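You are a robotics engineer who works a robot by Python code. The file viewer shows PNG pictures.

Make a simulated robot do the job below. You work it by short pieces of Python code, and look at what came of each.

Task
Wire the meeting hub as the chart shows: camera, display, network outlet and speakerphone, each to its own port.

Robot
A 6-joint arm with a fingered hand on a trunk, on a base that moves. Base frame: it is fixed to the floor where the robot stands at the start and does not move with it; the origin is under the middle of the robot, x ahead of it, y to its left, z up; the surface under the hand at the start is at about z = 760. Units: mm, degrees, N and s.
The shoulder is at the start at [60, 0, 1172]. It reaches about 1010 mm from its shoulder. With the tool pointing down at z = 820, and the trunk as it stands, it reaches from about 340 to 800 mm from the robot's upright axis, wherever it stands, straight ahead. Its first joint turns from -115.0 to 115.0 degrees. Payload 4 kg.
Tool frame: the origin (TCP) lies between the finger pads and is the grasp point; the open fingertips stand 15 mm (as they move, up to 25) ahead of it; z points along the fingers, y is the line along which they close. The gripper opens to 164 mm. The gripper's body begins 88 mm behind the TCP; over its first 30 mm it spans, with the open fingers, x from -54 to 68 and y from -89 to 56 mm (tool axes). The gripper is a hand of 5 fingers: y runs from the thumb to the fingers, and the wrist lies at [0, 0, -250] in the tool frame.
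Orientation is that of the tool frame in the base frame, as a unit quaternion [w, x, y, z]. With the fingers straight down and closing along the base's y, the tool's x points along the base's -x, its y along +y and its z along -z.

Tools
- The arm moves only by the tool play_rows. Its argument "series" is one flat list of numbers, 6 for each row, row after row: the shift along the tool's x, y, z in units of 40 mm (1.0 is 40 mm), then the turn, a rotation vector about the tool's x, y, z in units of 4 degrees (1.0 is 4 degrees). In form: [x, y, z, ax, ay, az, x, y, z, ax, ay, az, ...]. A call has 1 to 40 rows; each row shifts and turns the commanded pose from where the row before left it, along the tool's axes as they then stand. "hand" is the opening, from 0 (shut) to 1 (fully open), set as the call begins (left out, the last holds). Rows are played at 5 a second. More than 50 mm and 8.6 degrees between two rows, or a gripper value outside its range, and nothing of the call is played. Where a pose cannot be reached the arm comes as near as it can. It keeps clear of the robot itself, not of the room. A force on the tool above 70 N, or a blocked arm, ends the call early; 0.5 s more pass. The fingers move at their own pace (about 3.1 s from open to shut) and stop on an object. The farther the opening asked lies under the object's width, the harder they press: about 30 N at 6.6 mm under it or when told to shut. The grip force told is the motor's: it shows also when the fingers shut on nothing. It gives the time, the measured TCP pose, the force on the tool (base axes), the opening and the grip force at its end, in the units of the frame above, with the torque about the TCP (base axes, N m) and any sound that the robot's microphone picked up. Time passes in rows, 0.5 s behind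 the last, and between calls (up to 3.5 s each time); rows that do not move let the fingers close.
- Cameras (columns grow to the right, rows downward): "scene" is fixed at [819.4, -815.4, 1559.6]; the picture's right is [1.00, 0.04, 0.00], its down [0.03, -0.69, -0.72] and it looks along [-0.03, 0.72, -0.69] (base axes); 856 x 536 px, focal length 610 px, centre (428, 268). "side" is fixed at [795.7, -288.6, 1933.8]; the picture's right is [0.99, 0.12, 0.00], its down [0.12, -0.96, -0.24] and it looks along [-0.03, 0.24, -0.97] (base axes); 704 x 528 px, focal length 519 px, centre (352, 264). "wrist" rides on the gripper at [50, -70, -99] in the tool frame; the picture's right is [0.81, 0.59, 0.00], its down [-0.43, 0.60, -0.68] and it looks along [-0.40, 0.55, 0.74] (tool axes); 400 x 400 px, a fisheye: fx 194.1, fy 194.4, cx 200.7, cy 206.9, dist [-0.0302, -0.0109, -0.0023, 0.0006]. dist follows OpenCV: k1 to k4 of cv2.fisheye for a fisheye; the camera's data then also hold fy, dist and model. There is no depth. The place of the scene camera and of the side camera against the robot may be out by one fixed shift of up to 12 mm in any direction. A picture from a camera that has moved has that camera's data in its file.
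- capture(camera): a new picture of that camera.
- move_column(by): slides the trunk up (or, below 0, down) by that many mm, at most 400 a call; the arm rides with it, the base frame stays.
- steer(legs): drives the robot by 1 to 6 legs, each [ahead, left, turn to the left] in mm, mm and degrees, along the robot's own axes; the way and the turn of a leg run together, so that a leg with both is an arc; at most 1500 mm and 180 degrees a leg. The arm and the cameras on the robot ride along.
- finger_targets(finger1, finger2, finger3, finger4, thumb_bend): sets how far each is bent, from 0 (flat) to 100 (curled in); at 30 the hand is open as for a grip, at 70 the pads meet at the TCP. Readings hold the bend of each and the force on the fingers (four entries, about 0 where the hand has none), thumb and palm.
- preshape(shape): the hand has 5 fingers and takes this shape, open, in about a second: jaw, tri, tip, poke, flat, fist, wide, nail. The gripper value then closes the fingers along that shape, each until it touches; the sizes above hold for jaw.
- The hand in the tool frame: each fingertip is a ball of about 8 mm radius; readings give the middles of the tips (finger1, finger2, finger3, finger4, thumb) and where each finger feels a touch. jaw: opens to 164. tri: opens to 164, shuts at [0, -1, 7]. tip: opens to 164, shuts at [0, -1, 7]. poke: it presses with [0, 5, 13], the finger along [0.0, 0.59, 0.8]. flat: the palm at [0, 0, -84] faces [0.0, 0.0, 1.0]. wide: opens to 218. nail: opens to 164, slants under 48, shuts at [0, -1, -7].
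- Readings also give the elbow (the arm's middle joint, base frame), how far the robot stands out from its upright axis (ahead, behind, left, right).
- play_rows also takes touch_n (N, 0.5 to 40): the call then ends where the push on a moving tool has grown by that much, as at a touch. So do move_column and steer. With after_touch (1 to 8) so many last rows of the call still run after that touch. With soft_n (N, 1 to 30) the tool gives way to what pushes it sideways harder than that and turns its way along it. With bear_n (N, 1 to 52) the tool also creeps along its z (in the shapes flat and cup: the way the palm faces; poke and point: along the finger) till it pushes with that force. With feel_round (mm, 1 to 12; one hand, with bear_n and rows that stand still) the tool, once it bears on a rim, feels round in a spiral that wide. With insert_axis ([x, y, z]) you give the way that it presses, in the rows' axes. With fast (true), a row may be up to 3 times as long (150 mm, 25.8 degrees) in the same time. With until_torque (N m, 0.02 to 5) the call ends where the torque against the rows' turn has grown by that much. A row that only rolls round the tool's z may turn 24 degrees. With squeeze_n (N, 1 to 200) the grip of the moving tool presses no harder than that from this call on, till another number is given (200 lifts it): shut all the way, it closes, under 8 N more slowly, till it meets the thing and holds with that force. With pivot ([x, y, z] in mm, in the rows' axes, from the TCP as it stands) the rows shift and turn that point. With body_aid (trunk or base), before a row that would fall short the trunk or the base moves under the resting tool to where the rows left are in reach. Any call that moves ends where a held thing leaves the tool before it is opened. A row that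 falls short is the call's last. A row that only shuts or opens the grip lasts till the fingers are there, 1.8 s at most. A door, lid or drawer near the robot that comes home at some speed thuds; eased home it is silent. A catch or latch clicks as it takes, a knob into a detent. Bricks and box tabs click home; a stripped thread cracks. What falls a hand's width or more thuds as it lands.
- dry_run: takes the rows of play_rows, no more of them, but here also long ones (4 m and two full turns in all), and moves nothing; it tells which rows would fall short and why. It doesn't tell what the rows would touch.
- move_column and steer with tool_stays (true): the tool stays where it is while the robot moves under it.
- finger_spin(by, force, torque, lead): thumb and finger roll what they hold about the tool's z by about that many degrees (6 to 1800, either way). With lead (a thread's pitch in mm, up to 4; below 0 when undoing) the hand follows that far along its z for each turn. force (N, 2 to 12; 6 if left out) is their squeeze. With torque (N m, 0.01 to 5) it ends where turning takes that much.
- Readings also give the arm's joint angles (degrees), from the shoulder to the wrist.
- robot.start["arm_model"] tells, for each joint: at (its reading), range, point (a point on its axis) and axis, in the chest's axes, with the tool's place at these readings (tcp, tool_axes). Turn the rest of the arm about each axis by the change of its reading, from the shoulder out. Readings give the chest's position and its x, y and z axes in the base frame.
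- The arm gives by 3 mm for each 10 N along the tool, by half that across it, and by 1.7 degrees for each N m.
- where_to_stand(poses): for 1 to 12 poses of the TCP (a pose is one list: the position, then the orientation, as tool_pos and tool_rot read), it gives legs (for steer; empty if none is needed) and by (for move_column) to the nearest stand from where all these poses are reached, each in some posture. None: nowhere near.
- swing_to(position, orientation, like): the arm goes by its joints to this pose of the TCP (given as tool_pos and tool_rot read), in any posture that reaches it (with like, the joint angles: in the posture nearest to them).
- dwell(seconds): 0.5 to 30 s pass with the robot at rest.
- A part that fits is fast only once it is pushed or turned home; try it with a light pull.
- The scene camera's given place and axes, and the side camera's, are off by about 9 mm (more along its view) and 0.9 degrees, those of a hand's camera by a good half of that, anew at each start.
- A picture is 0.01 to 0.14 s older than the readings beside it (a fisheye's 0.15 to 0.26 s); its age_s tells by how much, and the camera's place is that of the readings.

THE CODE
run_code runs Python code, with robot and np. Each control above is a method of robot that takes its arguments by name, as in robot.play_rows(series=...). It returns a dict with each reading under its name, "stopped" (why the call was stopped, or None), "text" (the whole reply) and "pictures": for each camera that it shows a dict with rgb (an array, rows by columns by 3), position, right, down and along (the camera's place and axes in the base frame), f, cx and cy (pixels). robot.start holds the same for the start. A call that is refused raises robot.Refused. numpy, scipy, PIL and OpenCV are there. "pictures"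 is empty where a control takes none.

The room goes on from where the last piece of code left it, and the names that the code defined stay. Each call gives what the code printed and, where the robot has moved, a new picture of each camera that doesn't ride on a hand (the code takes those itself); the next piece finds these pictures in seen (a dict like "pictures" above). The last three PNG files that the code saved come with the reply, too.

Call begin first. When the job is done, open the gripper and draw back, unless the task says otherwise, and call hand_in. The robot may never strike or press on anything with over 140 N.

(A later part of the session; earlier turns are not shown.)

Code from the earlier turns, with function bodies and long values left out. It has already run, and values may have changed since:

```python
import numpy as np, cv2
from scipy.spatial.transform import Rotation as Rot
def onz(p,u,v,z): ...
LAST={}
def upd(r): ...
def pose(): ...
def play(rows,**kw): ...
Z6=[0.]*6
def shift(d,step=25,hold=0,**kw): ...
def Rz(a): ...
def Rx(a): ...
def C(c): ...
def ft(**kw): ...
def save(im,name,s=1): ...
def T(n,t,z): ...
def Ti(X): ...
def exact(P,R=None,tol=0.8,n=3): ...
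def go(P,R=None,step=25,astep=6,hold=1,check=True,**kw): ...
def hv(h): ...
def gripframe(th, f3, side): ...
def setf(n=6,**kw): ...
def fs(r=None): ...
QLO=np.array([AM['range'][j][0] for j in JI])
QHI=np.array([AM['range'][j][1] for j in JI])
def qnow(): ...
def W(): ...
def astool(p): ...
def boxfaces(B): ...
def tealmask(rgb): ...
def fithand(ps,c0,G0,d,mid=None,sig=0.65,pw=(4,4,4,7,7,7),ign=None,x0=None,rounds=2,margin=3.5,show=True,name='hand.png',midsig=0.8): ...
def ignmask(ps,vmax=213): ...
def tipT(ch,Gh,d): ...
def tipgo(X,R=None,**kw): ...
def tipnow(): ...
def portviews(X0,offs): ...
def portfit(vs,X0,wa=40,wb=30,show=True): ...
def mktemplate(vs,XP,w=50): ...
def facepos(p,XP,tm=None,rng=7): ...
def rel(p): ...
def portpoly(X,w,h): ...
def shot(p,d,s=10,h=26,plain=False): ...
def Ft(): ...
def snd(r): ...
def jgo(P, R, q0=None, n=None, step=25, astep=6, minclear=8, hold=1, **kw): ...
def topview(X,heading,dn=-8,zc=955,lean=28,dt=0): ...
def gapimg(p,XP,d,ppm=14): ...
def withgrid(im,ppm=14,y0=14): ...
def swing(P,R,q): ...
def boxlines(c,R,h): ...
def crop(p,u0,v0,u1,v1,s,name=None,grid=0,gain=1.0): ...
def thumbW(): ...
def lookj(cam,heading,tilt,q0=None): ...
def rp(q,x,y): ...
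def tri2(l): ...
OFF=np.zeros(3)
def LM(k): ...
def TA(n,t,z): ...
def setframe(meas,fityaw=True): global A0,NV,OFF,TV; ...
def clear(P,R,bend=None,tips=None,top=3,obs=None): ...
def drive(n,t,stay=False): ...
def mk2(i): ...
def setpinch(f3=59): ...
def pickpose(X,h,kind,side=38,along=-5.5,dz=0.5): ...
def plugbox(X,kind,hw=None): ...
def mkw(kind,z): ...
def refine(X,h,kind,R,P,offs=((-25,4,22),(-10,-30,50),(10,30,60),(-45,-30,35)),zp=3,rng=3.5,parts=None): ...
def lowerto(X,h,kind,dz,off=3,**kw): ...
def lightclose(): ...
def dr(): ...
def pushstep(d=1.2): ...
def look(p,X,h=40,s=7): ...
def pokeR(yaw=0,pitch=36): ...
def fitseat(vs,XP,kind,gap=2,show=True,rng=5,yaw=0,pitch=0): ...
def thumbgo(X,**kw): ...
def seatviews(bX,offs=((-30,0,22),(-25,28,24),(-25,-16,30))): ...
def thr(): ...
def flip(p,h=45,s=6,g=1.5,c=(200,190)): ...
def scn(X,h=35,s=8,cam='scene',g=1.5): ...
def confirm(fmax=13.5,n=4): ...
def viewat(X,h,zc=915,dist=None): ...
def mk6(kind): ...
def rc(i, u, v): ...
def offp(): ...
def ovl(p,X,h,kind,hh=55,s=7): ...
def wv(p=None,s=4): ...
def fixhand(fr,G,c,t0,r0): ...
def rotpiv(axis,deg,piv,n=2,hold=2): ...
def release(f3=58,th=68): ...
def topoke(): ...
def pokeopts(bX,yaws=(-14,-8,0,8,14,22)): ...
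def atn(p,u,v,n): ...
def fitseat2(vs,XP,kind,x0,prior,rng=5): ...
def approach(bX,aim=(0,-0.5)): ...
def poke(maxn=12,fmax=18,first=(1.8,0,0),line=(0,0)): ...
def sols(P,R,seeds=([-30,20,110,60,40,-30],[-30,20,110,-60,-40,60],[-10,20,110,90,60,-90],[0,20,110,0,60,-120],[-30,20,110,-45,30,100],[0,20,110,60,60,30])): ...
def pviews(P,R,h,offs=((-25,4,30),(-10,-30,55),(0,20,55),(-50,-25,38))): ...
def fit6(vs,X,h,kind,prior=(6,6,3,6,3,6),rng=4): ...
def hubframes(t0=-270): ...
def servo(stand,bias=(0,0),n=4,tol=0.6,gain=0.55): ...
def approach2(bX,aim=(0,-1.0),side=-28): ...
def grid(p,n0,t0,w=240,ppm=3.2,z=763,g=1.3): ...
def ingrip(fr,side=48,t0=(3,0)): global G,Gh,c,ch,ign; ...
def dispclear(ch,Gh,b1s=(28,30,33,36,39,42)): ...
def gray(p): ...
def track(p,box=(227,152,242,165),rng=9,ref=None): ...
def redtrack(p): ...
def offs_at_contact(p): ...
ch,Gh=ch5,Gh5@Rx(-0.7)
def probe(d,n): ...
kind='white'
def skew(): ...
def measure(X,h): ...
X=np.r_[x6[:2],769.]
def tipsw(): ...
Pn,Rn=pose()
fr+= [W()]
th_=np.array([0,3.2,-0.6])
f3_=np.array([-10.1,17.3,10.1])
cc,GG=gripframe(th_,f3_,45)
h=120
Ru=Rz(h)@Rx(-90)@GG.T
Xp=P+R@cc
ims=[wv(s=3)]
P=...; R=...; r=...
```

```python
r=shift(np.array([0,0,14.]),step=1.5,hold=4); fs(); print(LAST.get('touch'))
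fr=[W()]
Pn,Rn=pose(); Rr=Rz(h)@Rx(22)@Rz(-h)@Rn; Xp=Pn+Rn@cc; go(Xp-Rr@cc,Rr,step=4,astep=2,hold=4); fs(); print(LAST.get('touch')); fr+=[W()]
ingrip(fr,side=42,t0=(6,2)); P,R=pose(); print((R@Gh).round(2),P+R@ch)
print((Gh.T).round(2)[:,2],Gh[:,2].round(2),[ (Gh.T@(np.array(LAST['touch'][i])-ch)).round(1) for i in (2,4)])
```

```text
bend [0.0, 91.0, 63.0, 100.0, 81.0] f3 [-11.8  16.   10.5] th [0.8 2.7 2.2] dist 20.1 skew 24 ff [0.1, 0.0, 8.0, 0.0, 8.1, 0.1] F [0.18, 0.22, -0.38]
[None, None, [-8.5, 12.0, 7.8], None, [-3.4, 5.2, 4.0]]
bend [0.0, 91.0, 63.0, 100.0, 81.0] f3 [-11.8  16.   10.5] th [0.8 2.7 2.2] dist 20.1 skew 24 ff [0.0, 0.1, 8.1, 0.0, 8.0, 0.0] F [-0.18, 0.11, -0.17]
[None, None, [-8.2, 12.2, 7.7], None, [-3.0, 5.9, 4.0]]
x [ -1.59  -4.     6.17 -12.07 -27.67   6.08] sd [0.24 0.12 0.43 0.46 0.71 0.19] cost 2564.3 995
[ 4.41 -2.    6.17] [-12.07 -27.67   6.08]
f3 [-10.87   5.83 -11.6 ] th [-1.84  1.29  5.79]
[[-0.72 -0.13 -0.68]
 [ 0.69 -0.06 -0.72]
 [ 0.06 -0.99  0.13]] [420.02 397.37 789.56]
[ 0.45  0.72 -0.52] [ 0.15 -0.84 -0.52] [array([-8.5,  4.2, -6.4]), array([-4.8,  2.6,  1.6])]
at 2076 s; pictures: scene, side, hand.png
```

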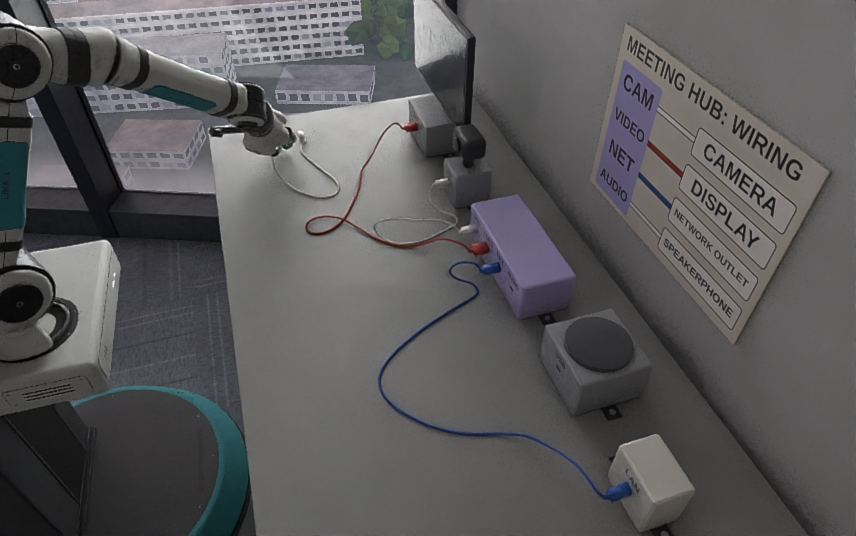

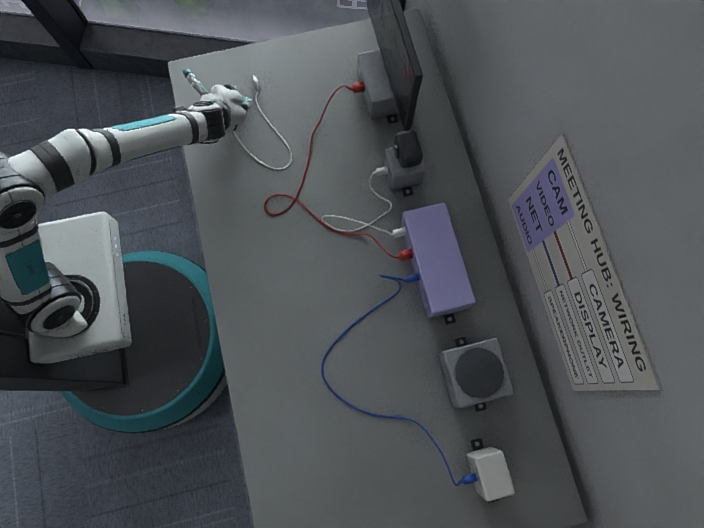

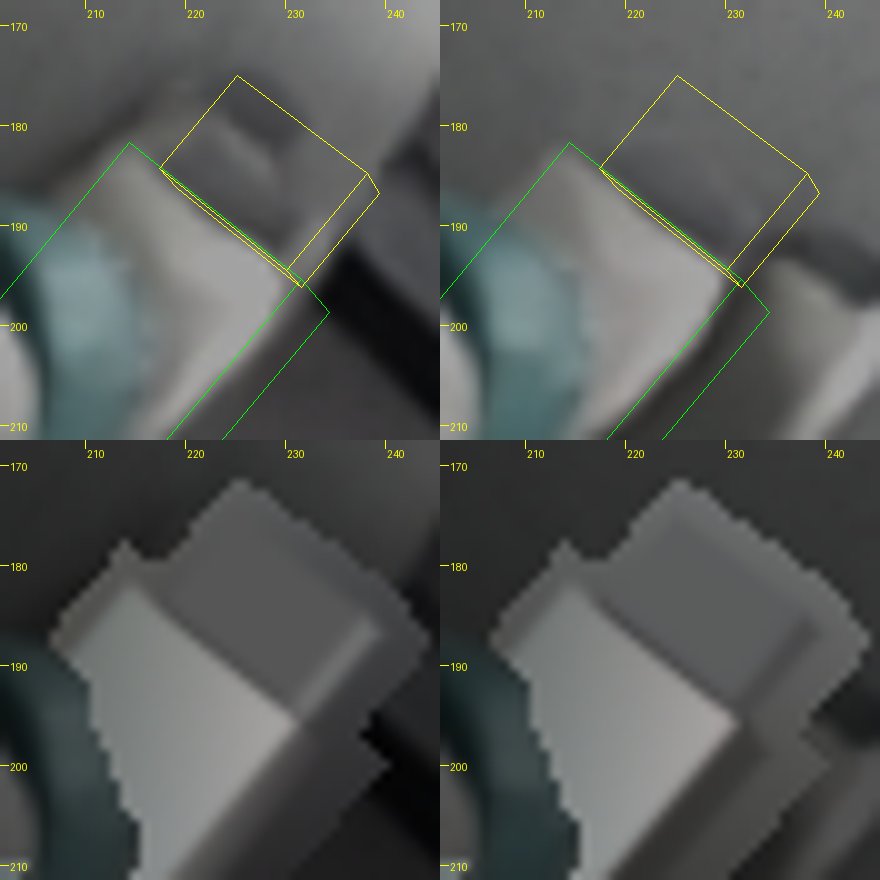

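```python
ims=[wv()]
play([Z6],squeeze_n=38); fs()
r=ft(finger3=75); fs(); play([Z6]*3); fs(); print(LAST.get('touch')); ims.append(wv())
play([Z6]*3); fs(); print(LAST.get('touch')); ims.append(wv())
save(np.hstack(ims),'w.png')
```

```text
bend [0.0, 91.0, 70.0, 100.0, 69.0] f3 [-5.4  8.1  5.5] th [  0.2 -12.6   5. ] dist 21.4 skew 1 ff [0.1, 0.0, 3.3, 0.0, 3.3, 0.1] F [0.08, -0.04, -0.05]
bend [0.0, 91.0, 70.0, 100.0, 67.0] f3 [-3.5  7.9  6. ] th [ -0.2 -11.2   4. ] dist 19.5 skew 6 ff [0.0, 0.0, 7.3, 0.0, 7.4, 0.1] F [-0.05, -0.21, -0.18]
bend [0.0, 91.0, 70.0, 100.0, 67.0] f3 [-3.5  7.9  6. ] th [ -0.2 -11.2   4. ] dist 19.5 skew 6 ff [0.0, 0.0, 7.4, 0.0, 7.4, 0.0] F [0.07, 0.02, -0.2]
[None, None, [-4.1, 3.3, 6.2], None, [-1.7, -6.4, 4.4]]
bend [0.0, 91.0, 70.0, 100.0, 67.0] f3 [-3.5  7.9  6. ] th [ -0.2 -11.2   4. ] dist 19.5 skew 6 ff [0.0, 0.1, 7.4, 0.0, 7.4, 0.0] F [-0.16, 0.34, -0.23]
[None, None, [-4.4, 4.0, 5.6], None, [-1.6, -5.8, 3.7]]
at 2080 s; pictures: scene, side, w.png
```

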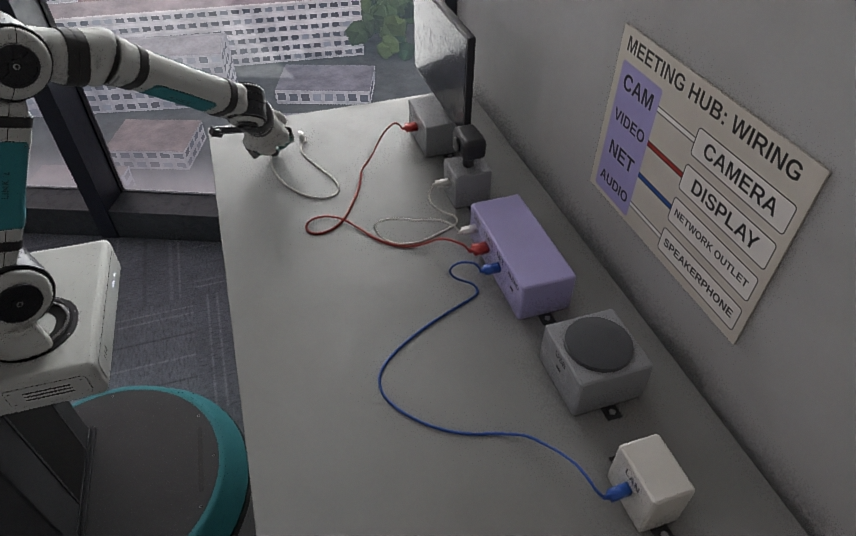

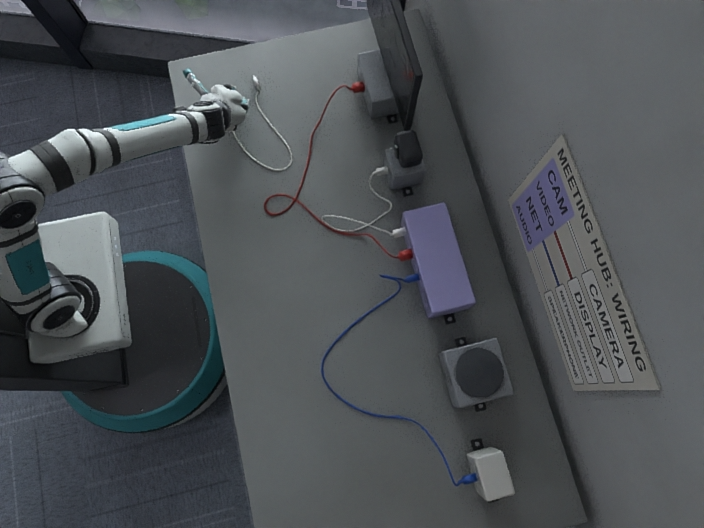

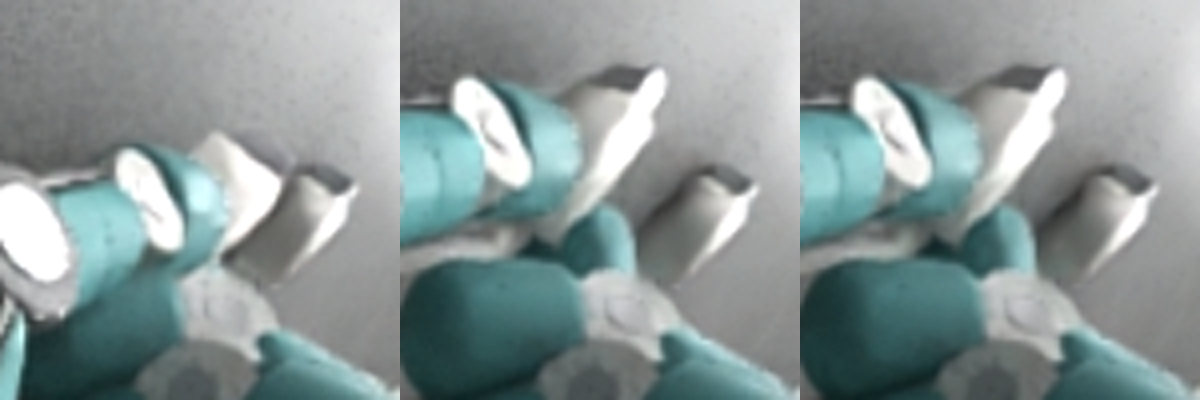

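```python
ims=[]
for tb in (71,73):
    r=ft(thumb_bend=tb); fs(); play([Z6]*3); fs(); print(LAST.get('touch')); ims.append(wv())
    if LAST['finger forces'][2]>11 or skew()>14 or skew()<-2: break
save(np.hstack(ims),'w.png')
```

```text
bend [0.0, 91.0, 67.0, 100.0, 79.0] f3 [-4.1 11.2  8.6] th [-0.3 -5.9  8.3] dist 17.5 skew 1 ff [0.0, 0.0, 10.6, 0.1, 10.6, 0.0] F [0.24, 0.07, 0.2]
bend [0.0, 91.0, 67.0, 100.0, 79.0] f3 [-4.1 11.2  8.6] th [-0.3 -5.9  8.3] dist 17.5 skew 1 ff [0.0, 0.0, 10.4, 0.1, 10.5, 0.1] F [0.05, -0.04, -0.11]
[None, None, [-4.0, 7.8, 8.6], None, [-1.0, -1.0, 8.5]]
bend [0.0, 91.0, 67.0, 100.0, 75.0] f3 [-4.1 11.2  8.6] th [-0.2 -2.1  3.4] dist 14.8 skew 21 ff [0.0, 0.0, 0.0, 0.0, 0.0, 0.0] F [0.17, -0.05, -0.11]
bend [0.0, 91.0, 67.0, 100.0, 74.0] f3 [-4.1 11.2  8.6] th [-0.3 -1.5  2.3] dist 14.7 skew 25 ff [0.0, 0.0, 0.0, 0.0, 0.0, 0.0] F [-0.05, 0.2, -0.19]
None
at 2083 s; pictures: scene, side, w.png
```

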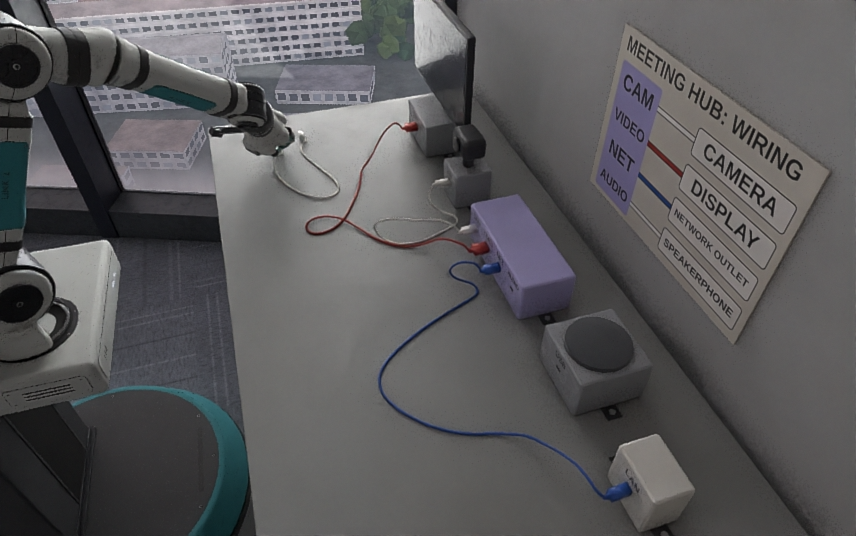

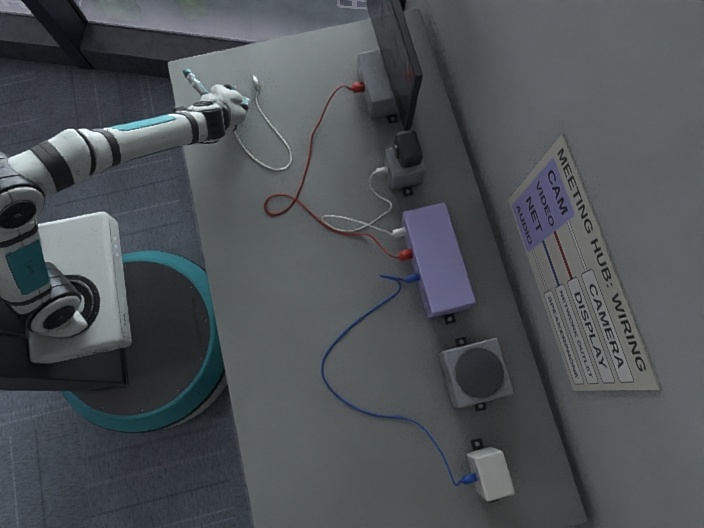

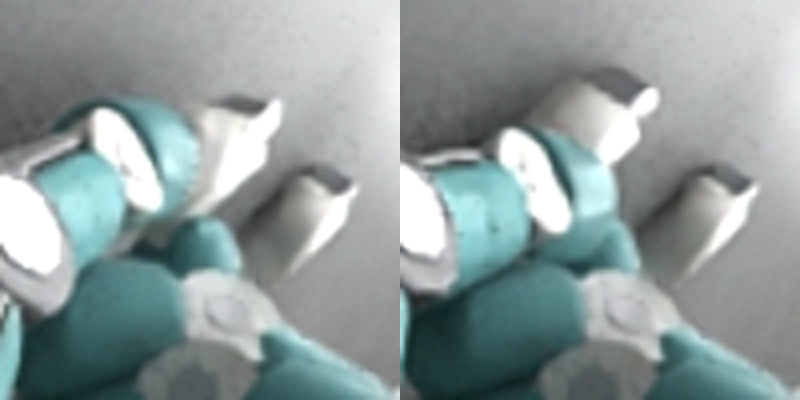

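```python
P,R=pose(); X=P+R@np.array([0,0,8.]); X[2]=769; p=W()
Xs=onz(p,224,175,775); print(Ti(Xs)-OFF, Ti(X)-OFF)
r=shift(np.array([0,0,25.]),step=5,hold=1)
play([Z6],squeeze_n=200); setf(finger3=52,thumb_bend=60); setf(thumb_bend=72,finger3=59); fs()
h=118; X=Xs-hv(h)*19; X[2]=769
vb=measure(X,h)
```

```text
[535.51 249.44 775.  ] [529.65 217.9  769.  ]
bend [0.0, 91.0, 59.0, 100.0, 73.0] f3 [-17.9  24.5   6.8] th [ 0.8 -3.5  2.7] dist 33.9 skew 7 ff [0.1, 0.0, 0.0, 0.0, 0.0, 0.0] F [0.15, -0.01, 0.37]
at 2105 s; pictures: scene, side, raw.png
```

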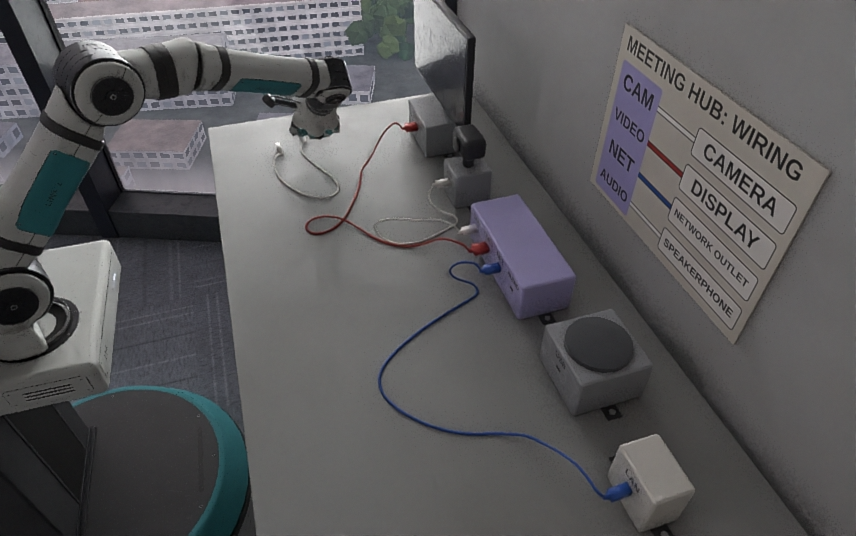

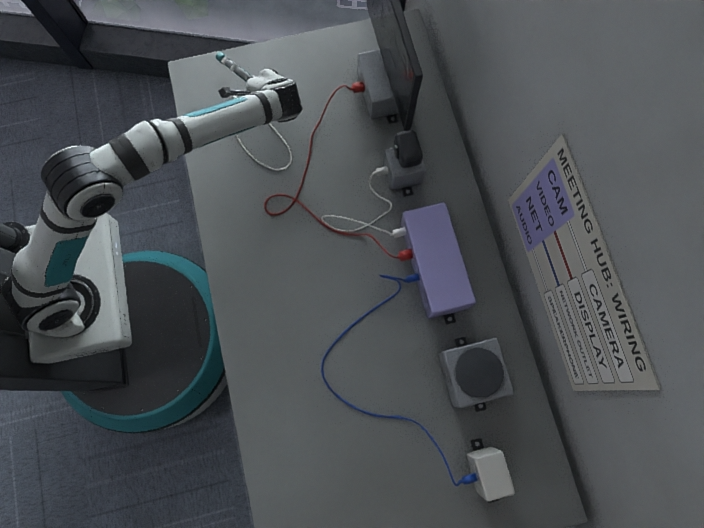

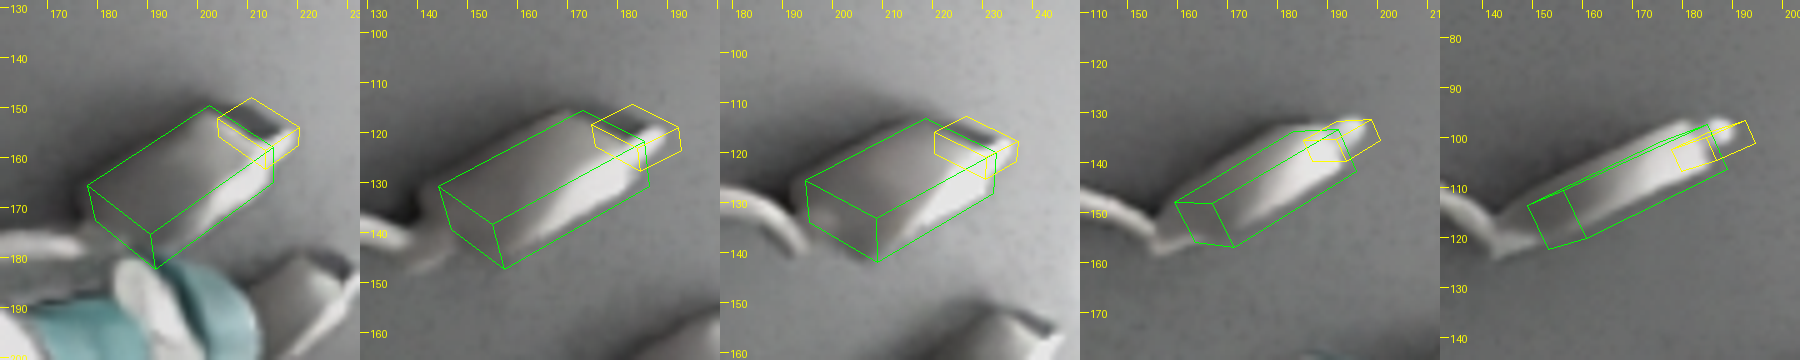

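```python
x6=fit6(vb,X+hv(h+90)*1.5-hv(h)*1.5,h,kind,prior=(4,4,0.7,6,1,3),rng=3)
X=np.r_[x6[:2],769.]; h=x6[3]
P,R=pickpose(X,h,kind,side=42,dz=1.0)
jgo(P+[0,0,55],R,hold=1)
play([Z6],squeeze_n=30); setf(thumb_bend=74,finger3=58.5); fs()
P,R=lowerto(X,h,kind,1.0,off=3.5,side=42,along=-4.5); play([Z6]*2); fs(); print(tipsw())
ims=[wv()]
for b3 in (62,64,65):
    r=ft(finger3=b3); fs()
    if LAST['finger forces'][2]>1: break
ims.append(wv()); print(tipsw())
r=ft(finger3=68); fs(); ims.append(wv())
play([Z6]*2); fs(); ims.append(wv()); print(tipsw(),LAST.get('touch'))
save(np.hstack(ims),'w.png')
```

```text
n 265 med abs 0.3 rms 0.57
[418.46 404.29 769.88 117.9    0.    -1.3 ] [536.23 226.72 769.88]
bend [0.0, 91.0, 58.0, 100.0, 76.0] f3 [-18.9  25.9   6.9] th [-0.1 -0.8  1.9] dist 33.0 skew 9 ff [0.0, 0.0, 0.1, 0.0, 0.0, 0.0] F [0.27, 0.17, -0.15]
lowered None off [-1.17  3.82 -0.62] [0.0, 0.0, 0.0, 0.1, 0.0, 0.0]
off [ 1.01 -0.4   0.48]
bend [0.0, 91.0, 58.0, 100.0, 76.0] f3 [-18.9  25.9   6.9] th [-0.1 -0.8  1.9] dist 33.0 skew 9 ff [0.0, 0.0, 0.1, 0.1, 0.0, 0.0] F [0.13, -0.07, -0.03]
[array([ -7.3, -23.5,   4. ]), array([-3.9,  9.3,  2. ])]
bend [0.0, 91.0, 62.0, 100.0, 76.0] f3 [-14.4  20.4   7.3] th [-0.1 -0.8  1.9] dist 26.1 skew 12 ff [0.0, 0.0, 0.0, 0.0, 0.1, 0.0] F [0.05, -0.13, -0.21]
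bend [0.0, 91.0, 63.0, 100.0, 80.0] f3 [-12.3  16.7   7.1] th [-0.7  1.2 -3.5] dist 22.1 skew 29 ff [0.0, 0.1, 4.6, 0.1, 4.8, 0.0] F [-0.02, 0.2, 0.27]
[array([ -4.8, -12.6,   1.9]), array([-7.3,  8.9,  6.5])]
bend [0.0, 91.0, 63.0, 100.0, 75.0] f3 [-10.7  14.2   9.9] th [ 0.5 -2.4  3.3] dist 21.1 skew 18 ff [0.0, 0.0, 2.9, 0.0, 3.5, 0.0] F [0.5, -0.36, 1.39]
bend [0.0, 91.0, 63.0, 100.0, 75.0] f3 [-10.7  14.2   9.9] th [ 0.5 -2.4  3.3] dist 21.1 skew 18 ff [0.0, 0.1, 3.1, 0.1, 3.7, 0.0] F [0.81, 0.36, 3.19]
[array([ -3.1, -11.6,   0.1]), array([-3.5,  9.5,  1.1])] [None, None, [-8.0, 9.8, 9.9], None, [-3.7, -1.7, 7.4]]
at 2121 s; pictures: scene, side, fit.png, w.png
```

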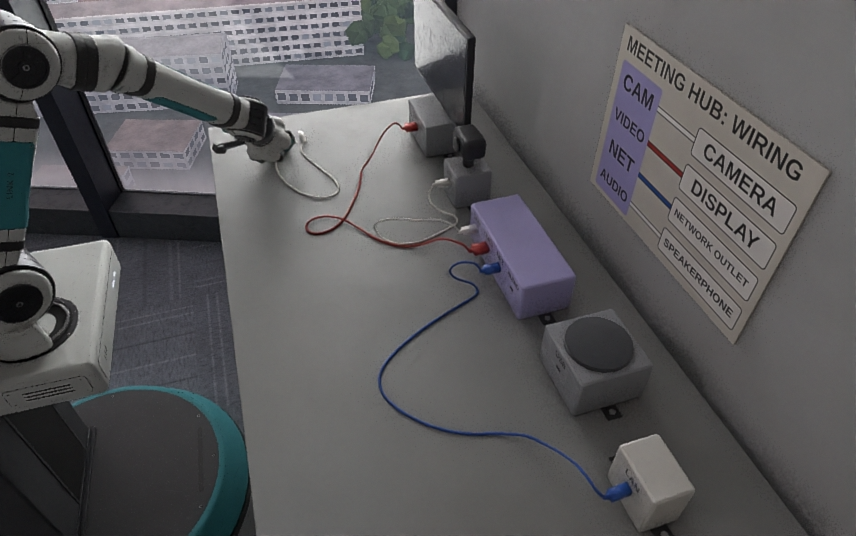

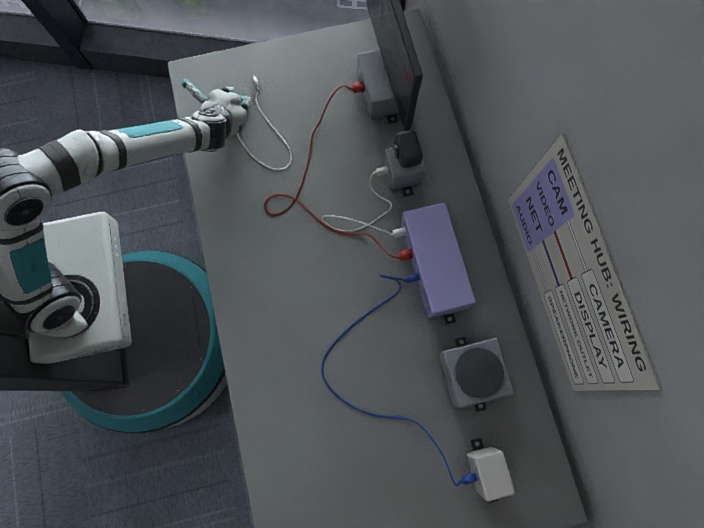

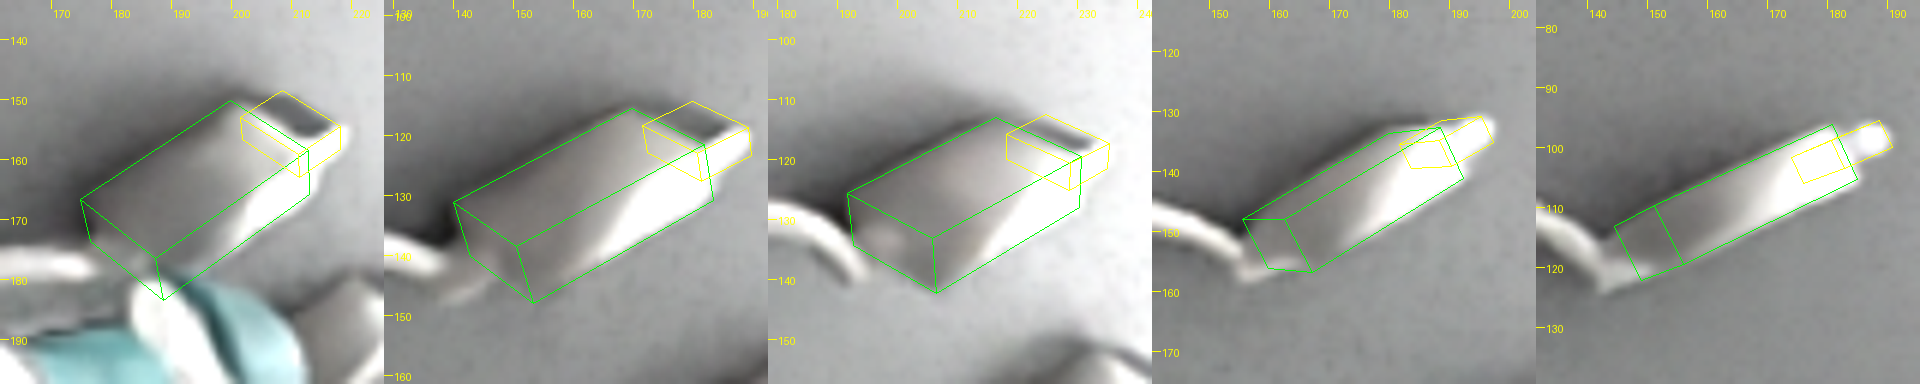

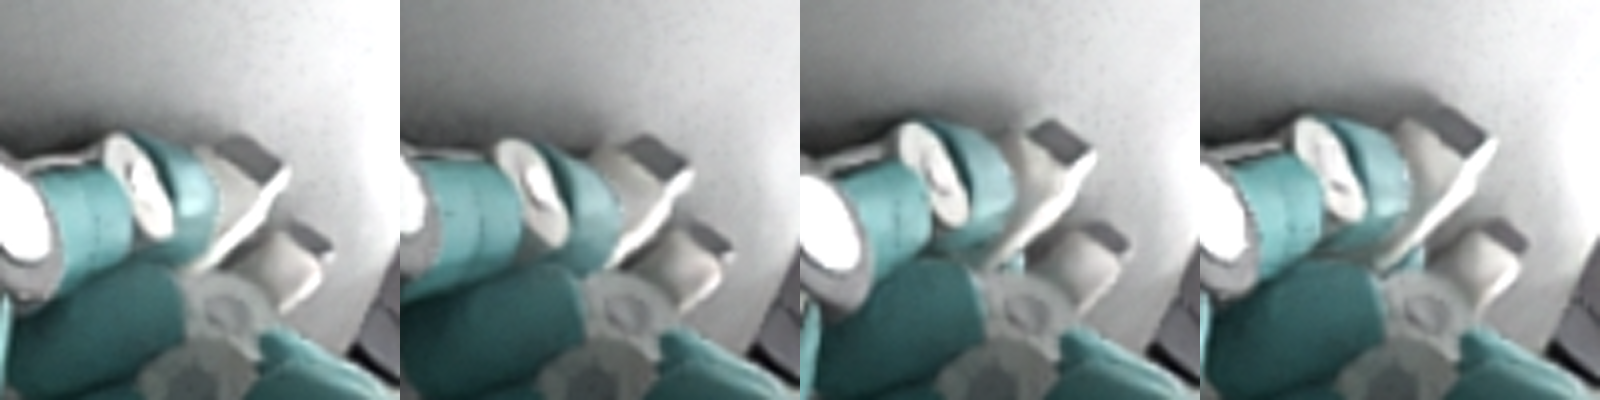

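```python
ims=[]
for b3 in (71,73):
    r=ft(finger3=b3); fs(); play([Z6]*2); fs(); print(tipsw(),LAST.get('touch')); ims.append(wv())
    if min(LAST['finger forces'][2],LAST['finger forces'][4])>8.5 or skew()<8: break
save(np.hstack(ims),'w.png')
```

```text
bend [0.0, 91.0, 63.0, 100.0, 73.0] f3 [-7.5 15.5 11.3] th [0.2 0.  1.3] dist 20.0 skew 30 ff [0.0, 0.1, 9.5, 0.0, 9.4, 0.0] F [0.3, -0.01, 2.39]
bend [0.0, 91.0, 63.0, 100.0, 74.0] f3 [-7.6 17.2  9.9] th [ 0.1  0.9 -0.1] dist 20.6 skew 29 ff [0.1, 0.1, 9.4, 0.0, 9.4, 0.0] F [0.64, -0.06, -0.31]
[array([ -0.4, -11.3,   1.3]), array([-5.5,  8.6,  3.3])] [None, None, [-6.1, 11.6, 8.9], None, [-4.2, 2.7, 7.3]]
at 2122 s; pictures: scene, side, w.png
```

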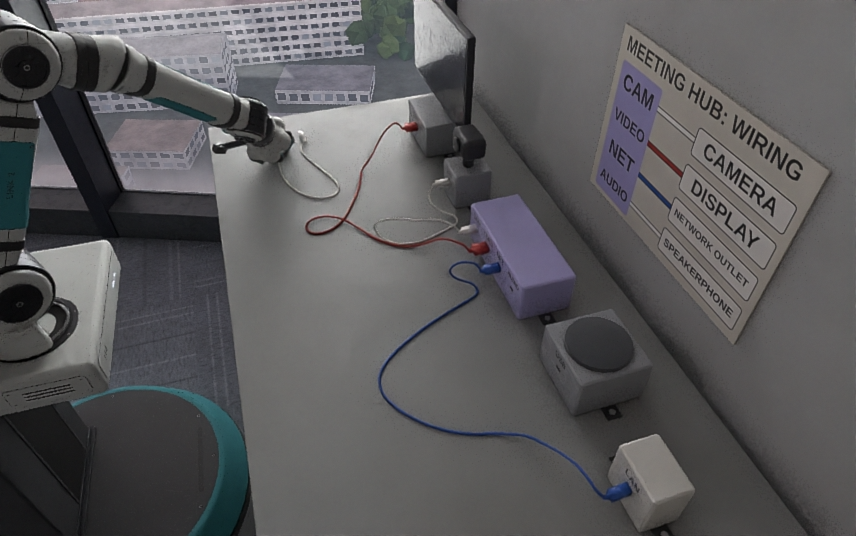

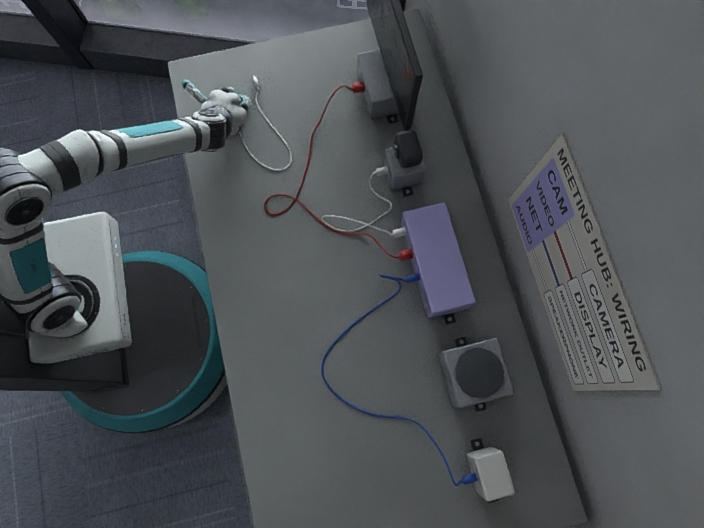

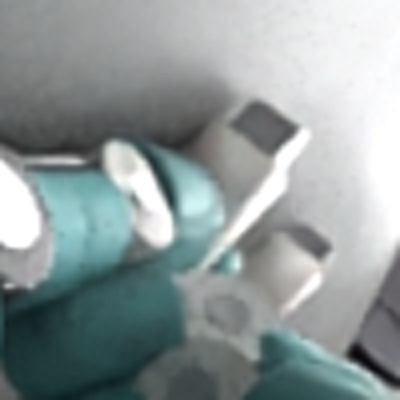

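```python
r=shift(np.array([0,0,20.]),step=2,hold=4); fs(); print(LAST.get('touch'))
fr=[W()]
Pn,Rn=pose(); go(Pn+T(-12,-40,3),Rn,step=6,hold=4); fs(); print(LAST.get('touch')); fr+= [W()]
ingrip(fr,side=42,t0=(6,2)); P,R=pose(); print((R@Gh).round(2),P+R@ch)
print((Gh.T).round(2)[:,2],Gh[:,2].round(2),[ (Gh.T@(np.array(LAST['touch'][i])-ch)).round(1) for i in (2,4)])
```

```text
bend [0.0, 91.0, 63.0, 100.0, 74.0] f3 [-7.6 17.2  9.9] th [ 0.1  0.9 -0.1] dist 20.6 skew 29 ff [0.0, 0.0, 9.5, 0.0, 9.4, 0.0] F [0.29, 0.39, -0.1]
[None, None, [-5.6, 11.9, 9.5], None, [-3.8, 2.7, 6.6]]
bend [0.0, 91.0, 63.0, 100.0, 74.0] f3 [-7.6 17.2  9.9] th [ 0.1  0.9 -0.1] dist 20.6 skew 29 ff [0.1, 0.1, 9.5, 0.1, 9.5, 0.0] F [-0.13, -0.35, -0.18]
[None, None, [-6.1, 12.5, 8.5], None, [-4.1, 3.0, 7.3]]
x [  0.53   0.68   0.12 -14.21  -0.89  -1.99] sd [0.13 0.12 0.42 0.34 0.48 0.22] cost 1498.6 994
[6.53 2.68 0.12] [-14.21  -0.89  -1.99]
f3 [ -6.65  -0.28 -10.7 ] th [-6.24 -5.33  9.28]
[[-0.69  0.11 -0.72]
 [ 0.73  0.1  -0.68]
 [-0.   -0.99 -0.15]] [419.83 365.2  791.81]
[ 0.55  0.77 -0.32] [ 0.24 -0.92 -0.32] [array([-6.3, -0.2, -5.6]), array([-5.6,  1.6,  4. ])]
at 2128 s; pictures: scene, side, hand.png
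```

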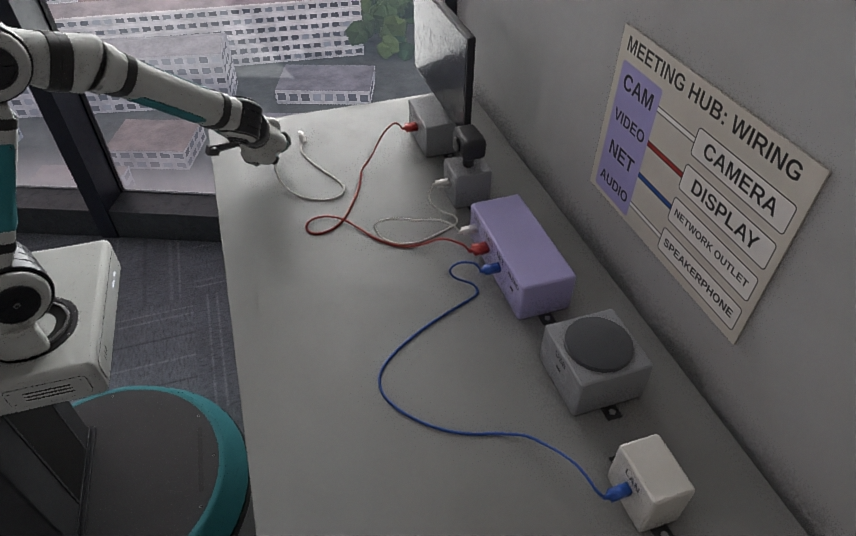

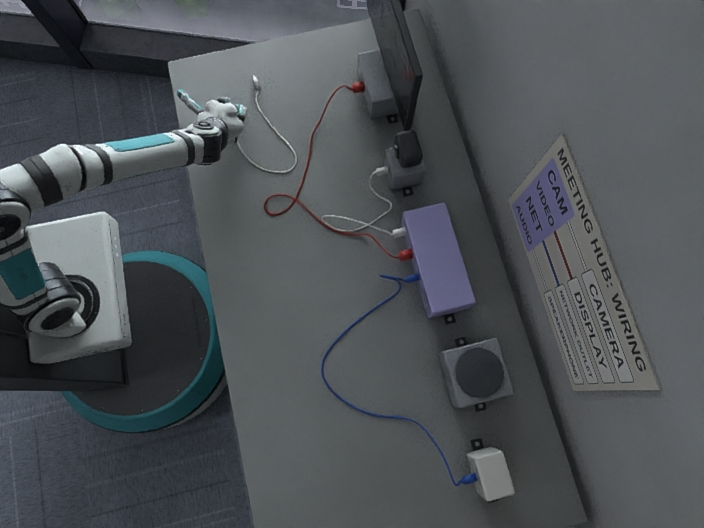

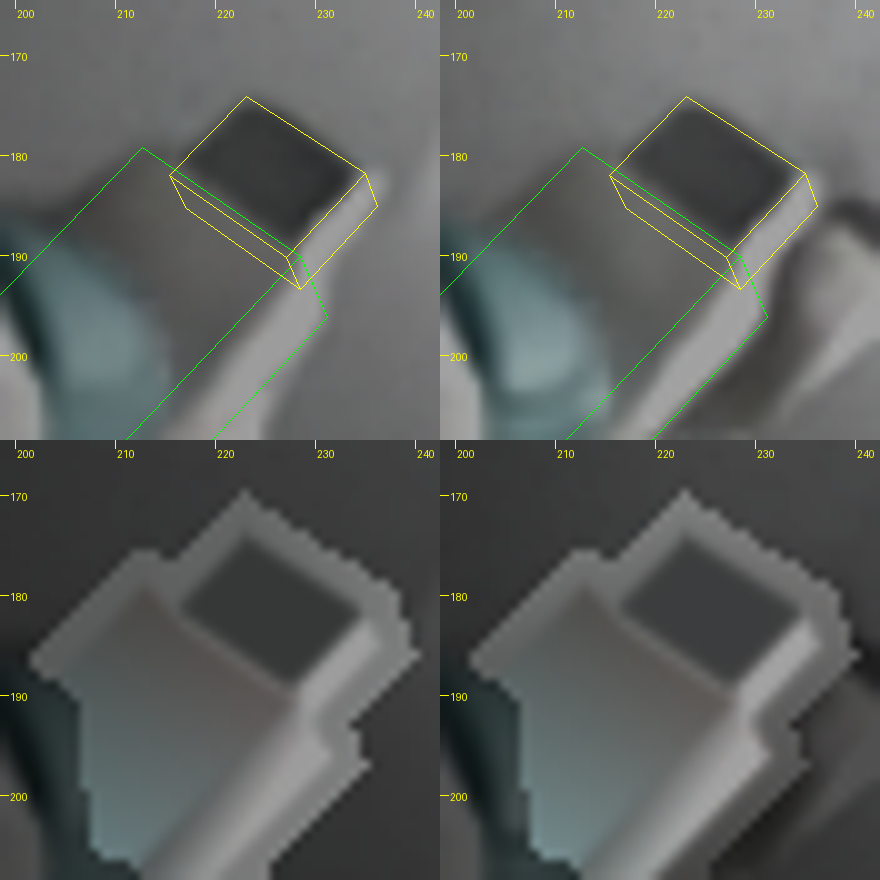

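```python
ch0,Gh0=ch.copy(),Gh.copy(); grp=list(fr)
def plugto(n,t,z,a,b,q0=None,hold=1,step=12,**kw):
    Rr=Rz(a)@Rx(b)@Gh.T; Pp=TA(n,t,z)-Rr@ch
    r=jgo(Pp,Rr,q0=q0,hold=hold,step=step,astep=4,**kw); print((n,t,z),qnow().round(),Ft().round(1),LAST['finger forces'],'skew %.0f'%skew()); assert LAST['finger forces'][2]>4; return r
for pt in ((515,130,830,115,-75),(510,30,830,90,-70),(510,-60,830,70,-65),(505,-200,830,45,-65),(500,-330,830,20,-65),(500,-420,830,5,-65)):
    Rr=Rz(pt[3])@Rx(pt[4])@Gh.T; print(pt,sols(TA(*pt[:3])-Rr@ch,Rr),clear(TA(*pt[:3])-Rr@ch,Rr,top=1))
print(QLO,QHI,qnow())
```

```text
(515, 130, 830, 115, -75) [([-24.0, 9.0, 111.0, 41.0, 49.0, -10.0], 27), ([-24.0, 9.0, 111.0, -139.0, -49.0, 170.0], 2)] [('table', 'f3tip', 58.5)]
(510, 30, 830, 90, -70) [([-16.0, -2.0, 124.0, 40.0, 43.0, 6.0], 16), ([-16.0, -2.0, 124.0, -140.0, -42.0, -174.0], -2)] [('table', 'f3tip', 57.6)]
(510, -60, 830, 70, -65) [([-5.0, -8.0, 130.0, 39.0, 41.0, 18.0], 10), ([-5.0, -8.0, 130.0, -141.0, -41.0, -162.0], 10)] [('table', 'f3tip', 56.7)]
(505, -200, 830, 45, -65) [([10.0, -14.0, 136.0, 36.0, 37.0, 28.0], 4)] [('table', 'f3tip', 56.7)]
(500, -330, 830, 20, -65) [([23.0, -14.0, 135.0, 30.0, 31.0, 43.0], 4), ([23.0, -14.0, 135.0, -150.0, -31.0, -137.0], 4)] [('table', 'f3tip', 56.7)]
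(500, -420, 830, 5, -65) [([31.0, -9.0, 131.0, 24.0, 28.0, 54.0], 9)] [('table', 'f3tip', 56.7)]
[-112.  -18.    2. -164.  -81. -172.] [112. 155. 147. 164.  81. 172.] [-28.5  13.9 116.4  65.   34.9 -58. ]
at 2128 s; pictures: none, as the robot has not moved
```

```python
plugto(515,130,830,115,-75,hold=4); grp.append(W())
plugto(510,30,830,90,-70,hold=4); grp.append(W())
plugto(505,-50,830,70,-65,hold=4); grp.append(W())
save(np.hstack([wv(q) for q in grp[-3:]]),'w.png')
```

```text
(515, 130, 830) [-24.   9. 111.  40.  49.  -9.] [-0.1 -0.1 -0.2] [0.1, 0.1, 9.5, 0.0, 9.4, 0.1] skew 29
(510, 30, 830) [-16.  -2. 124.  40.  42.   6.] [-0.1 -0.1  0.1] [0.0, 0.0, 9.5, 0.0, 9.5, 0.0] skew 30
(505, -50, 830) [ -7.  -8. 130.  39.  40.  19.] [-0.   0.1 -0.1] [0.0, 0.0, 9.4, 0.1, 9.4, 0.0] skew 30
at 2138 s; pictures: scene, side, w.png
```

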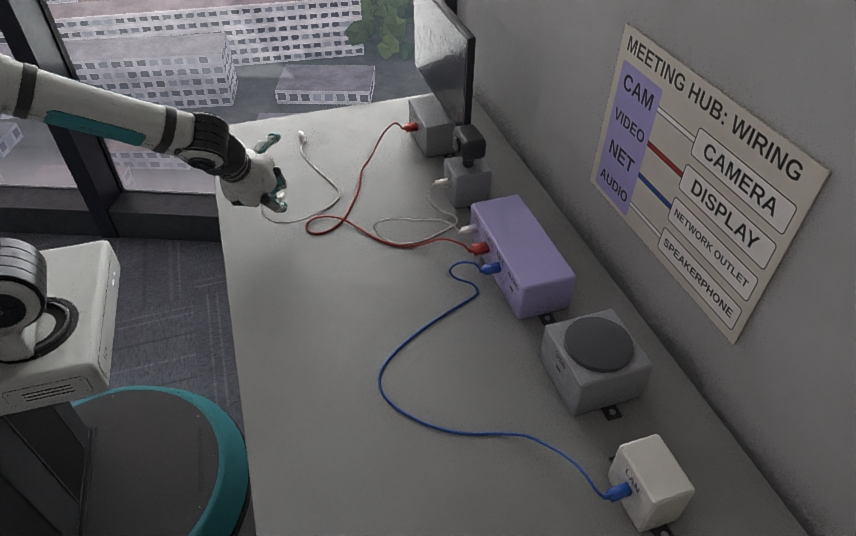

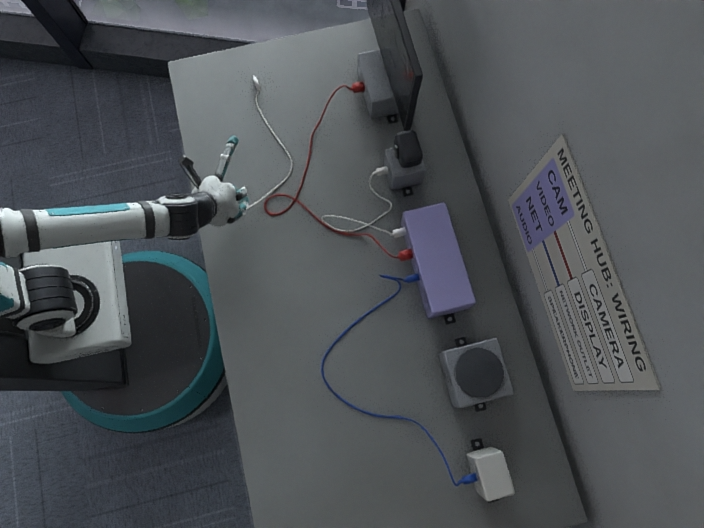

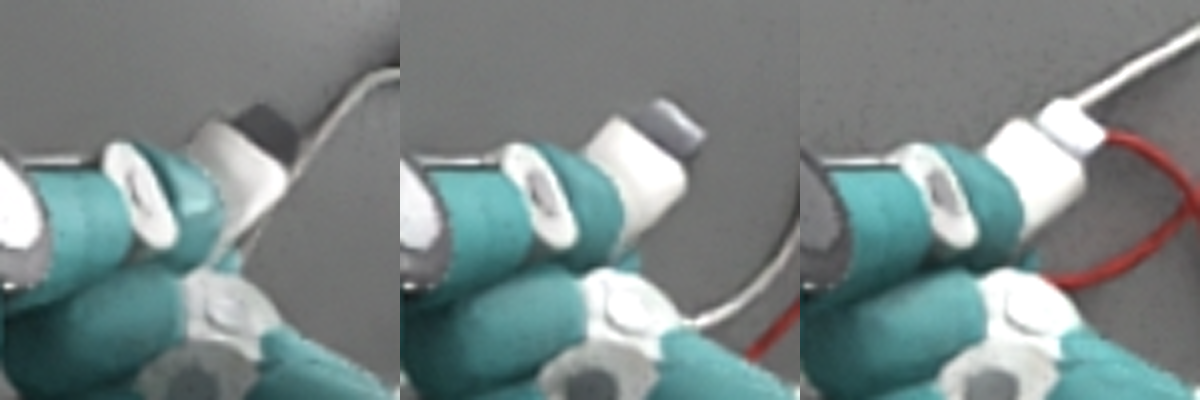

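```python
drive(0,-370); fs(); ps1=C('side')
assert LAST['finger forces'][2]>5
drive(0,-560); fs(); print(Ft().round(1))
save(ps1['rgb'],'s1.png')
```

```text
base [   1.94 -368.56] 19.6 None
bend [0.0, 91.0, 63.0, 100.0, 74.0] f3 [-7.6 17.2  9.9] th [ 0.2  0.8 -0.4] dist 20.9 skew 30 ff [0.1, 0.0, 9.5, 0.1, 9.4, 0.0] F [-0.1, 0.5, -0.5]
base [  -1.44 -559.77] 19.0 None
bend [0.0, 91.0, 63.0, 100.0, 74.0] f3 [-7.6 17.2  9.9] th [ 0.2  0.8 -0.4] dist 20.9 skew 30 ff [0.1, 0.1, 9.5, 0.0, 9.5, 0.0] F [-0.1, -0.3, -0.6]
[-0.2 -0.2 -0.6]
at 2141 s; pictures: scene, side, s1.png
```

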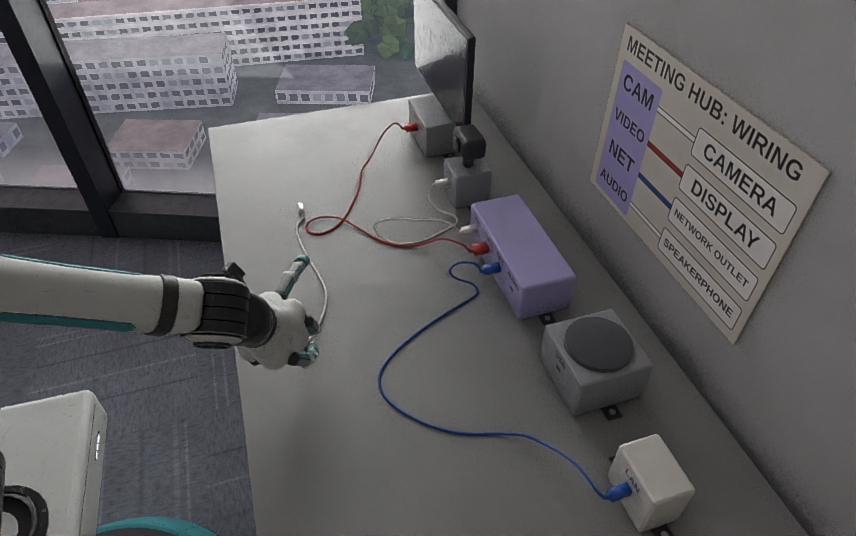

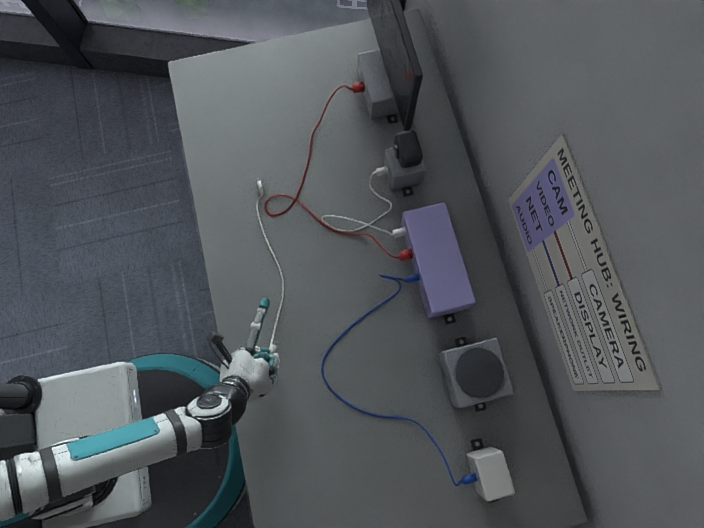

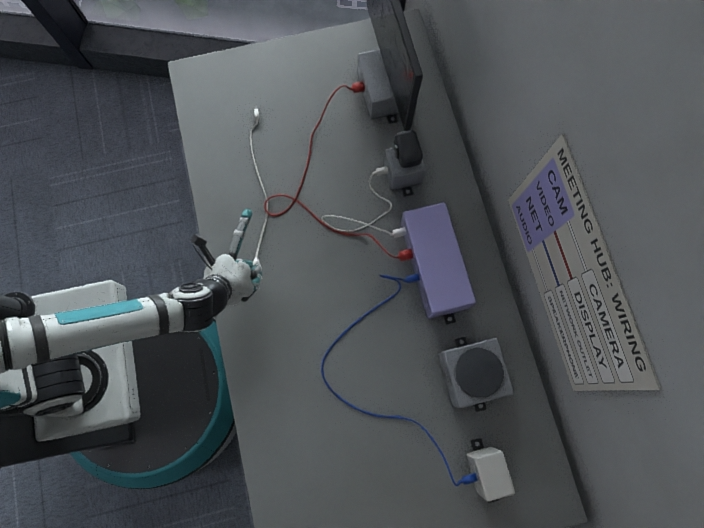

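```python
r=upd(robot.move_column(by=50,tool_stays=True)); print(qnow(),LAST['chest position']); fs()
for pt in ((495,-500,830,58,-65),(495,-570,830,45,-65),(500,-650,830,32,-65),(505,-720,830,22,-65)):
    Rr=Rz(pt[3])@Rx(pt[4])@Gh.T; print(pt,sols(TA(*pt[:3])-Rr@ch,Rr))
r=plugto(495,-500,830,58,-65,touch_n=2.5,step=8); ps1=C('side')
if not r['stopped']: r=plugto(495,-570,830,45,-65,touch_n=2.5,step=8)
save(grid(C('side'),560,-200,w=400,ppm=2,g=1.3),'g.png')
```

```text
[ -7.2  -3.4 133.8  46.4  34.3  10. ] [194.9, -519.3, 923.1]
bend [0.0, 91.0, 63.0, 100.0, 74.0] f3 [-7.6 17.2  9.9] th [ 0.2  0.8 -0.4] dist 20.9 skew 30 ff [0.0, 0.0, 9.5, 0.0, 9.4, 0.0] F [0.2, 0.1, -0.3]
(495, -500, 830, 58, -65) [([3.0, -8.0, 138.0, 46.0, 34.0, 11.0], 9), ([3.0, -8.0, 138.0, -134.0, -34.0, -169.0], 3)]
(495, -570, 830, 45, -65) [([11.0, -10.0, 140.0, 45.0, 31.0, 16.0], 7), ([11.0, -10.0, 140.0, -135.0, -31.0, -164.0], 7)]
(500, -650, 830, 32, -65) [([20.0, -8.0, 138.0, 44.0, 29.0, 21.0], 9), ([20.0, -8.0, 138.0, -136.0, -29.0, -159.0], 9)]
(505, -720, 830, 22, -65) [([27.0, -5.0, 135.0, 43.0, 27.0, 24.0], 12), ([27.0, -5.0, 135.0, -137.0, -27.0, -156.0], 12)]
(495, -500, 830) [  4.  -8. 138.  46.  34.  11.] [-0.5 -0.2 -0.3] [0.0, 0.0, 9.5, 0.1, 9.6, 0.0] skew 30
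(495, -570, 830) [ 12. -10. 140.  45.  32.  15.] [-0.3  0.3  0.2] [0.0, 0.1, 9.5, 0.0, 9.5, 0.0] skew 30
at 2150 s; pictures: scene, side, g.png
```

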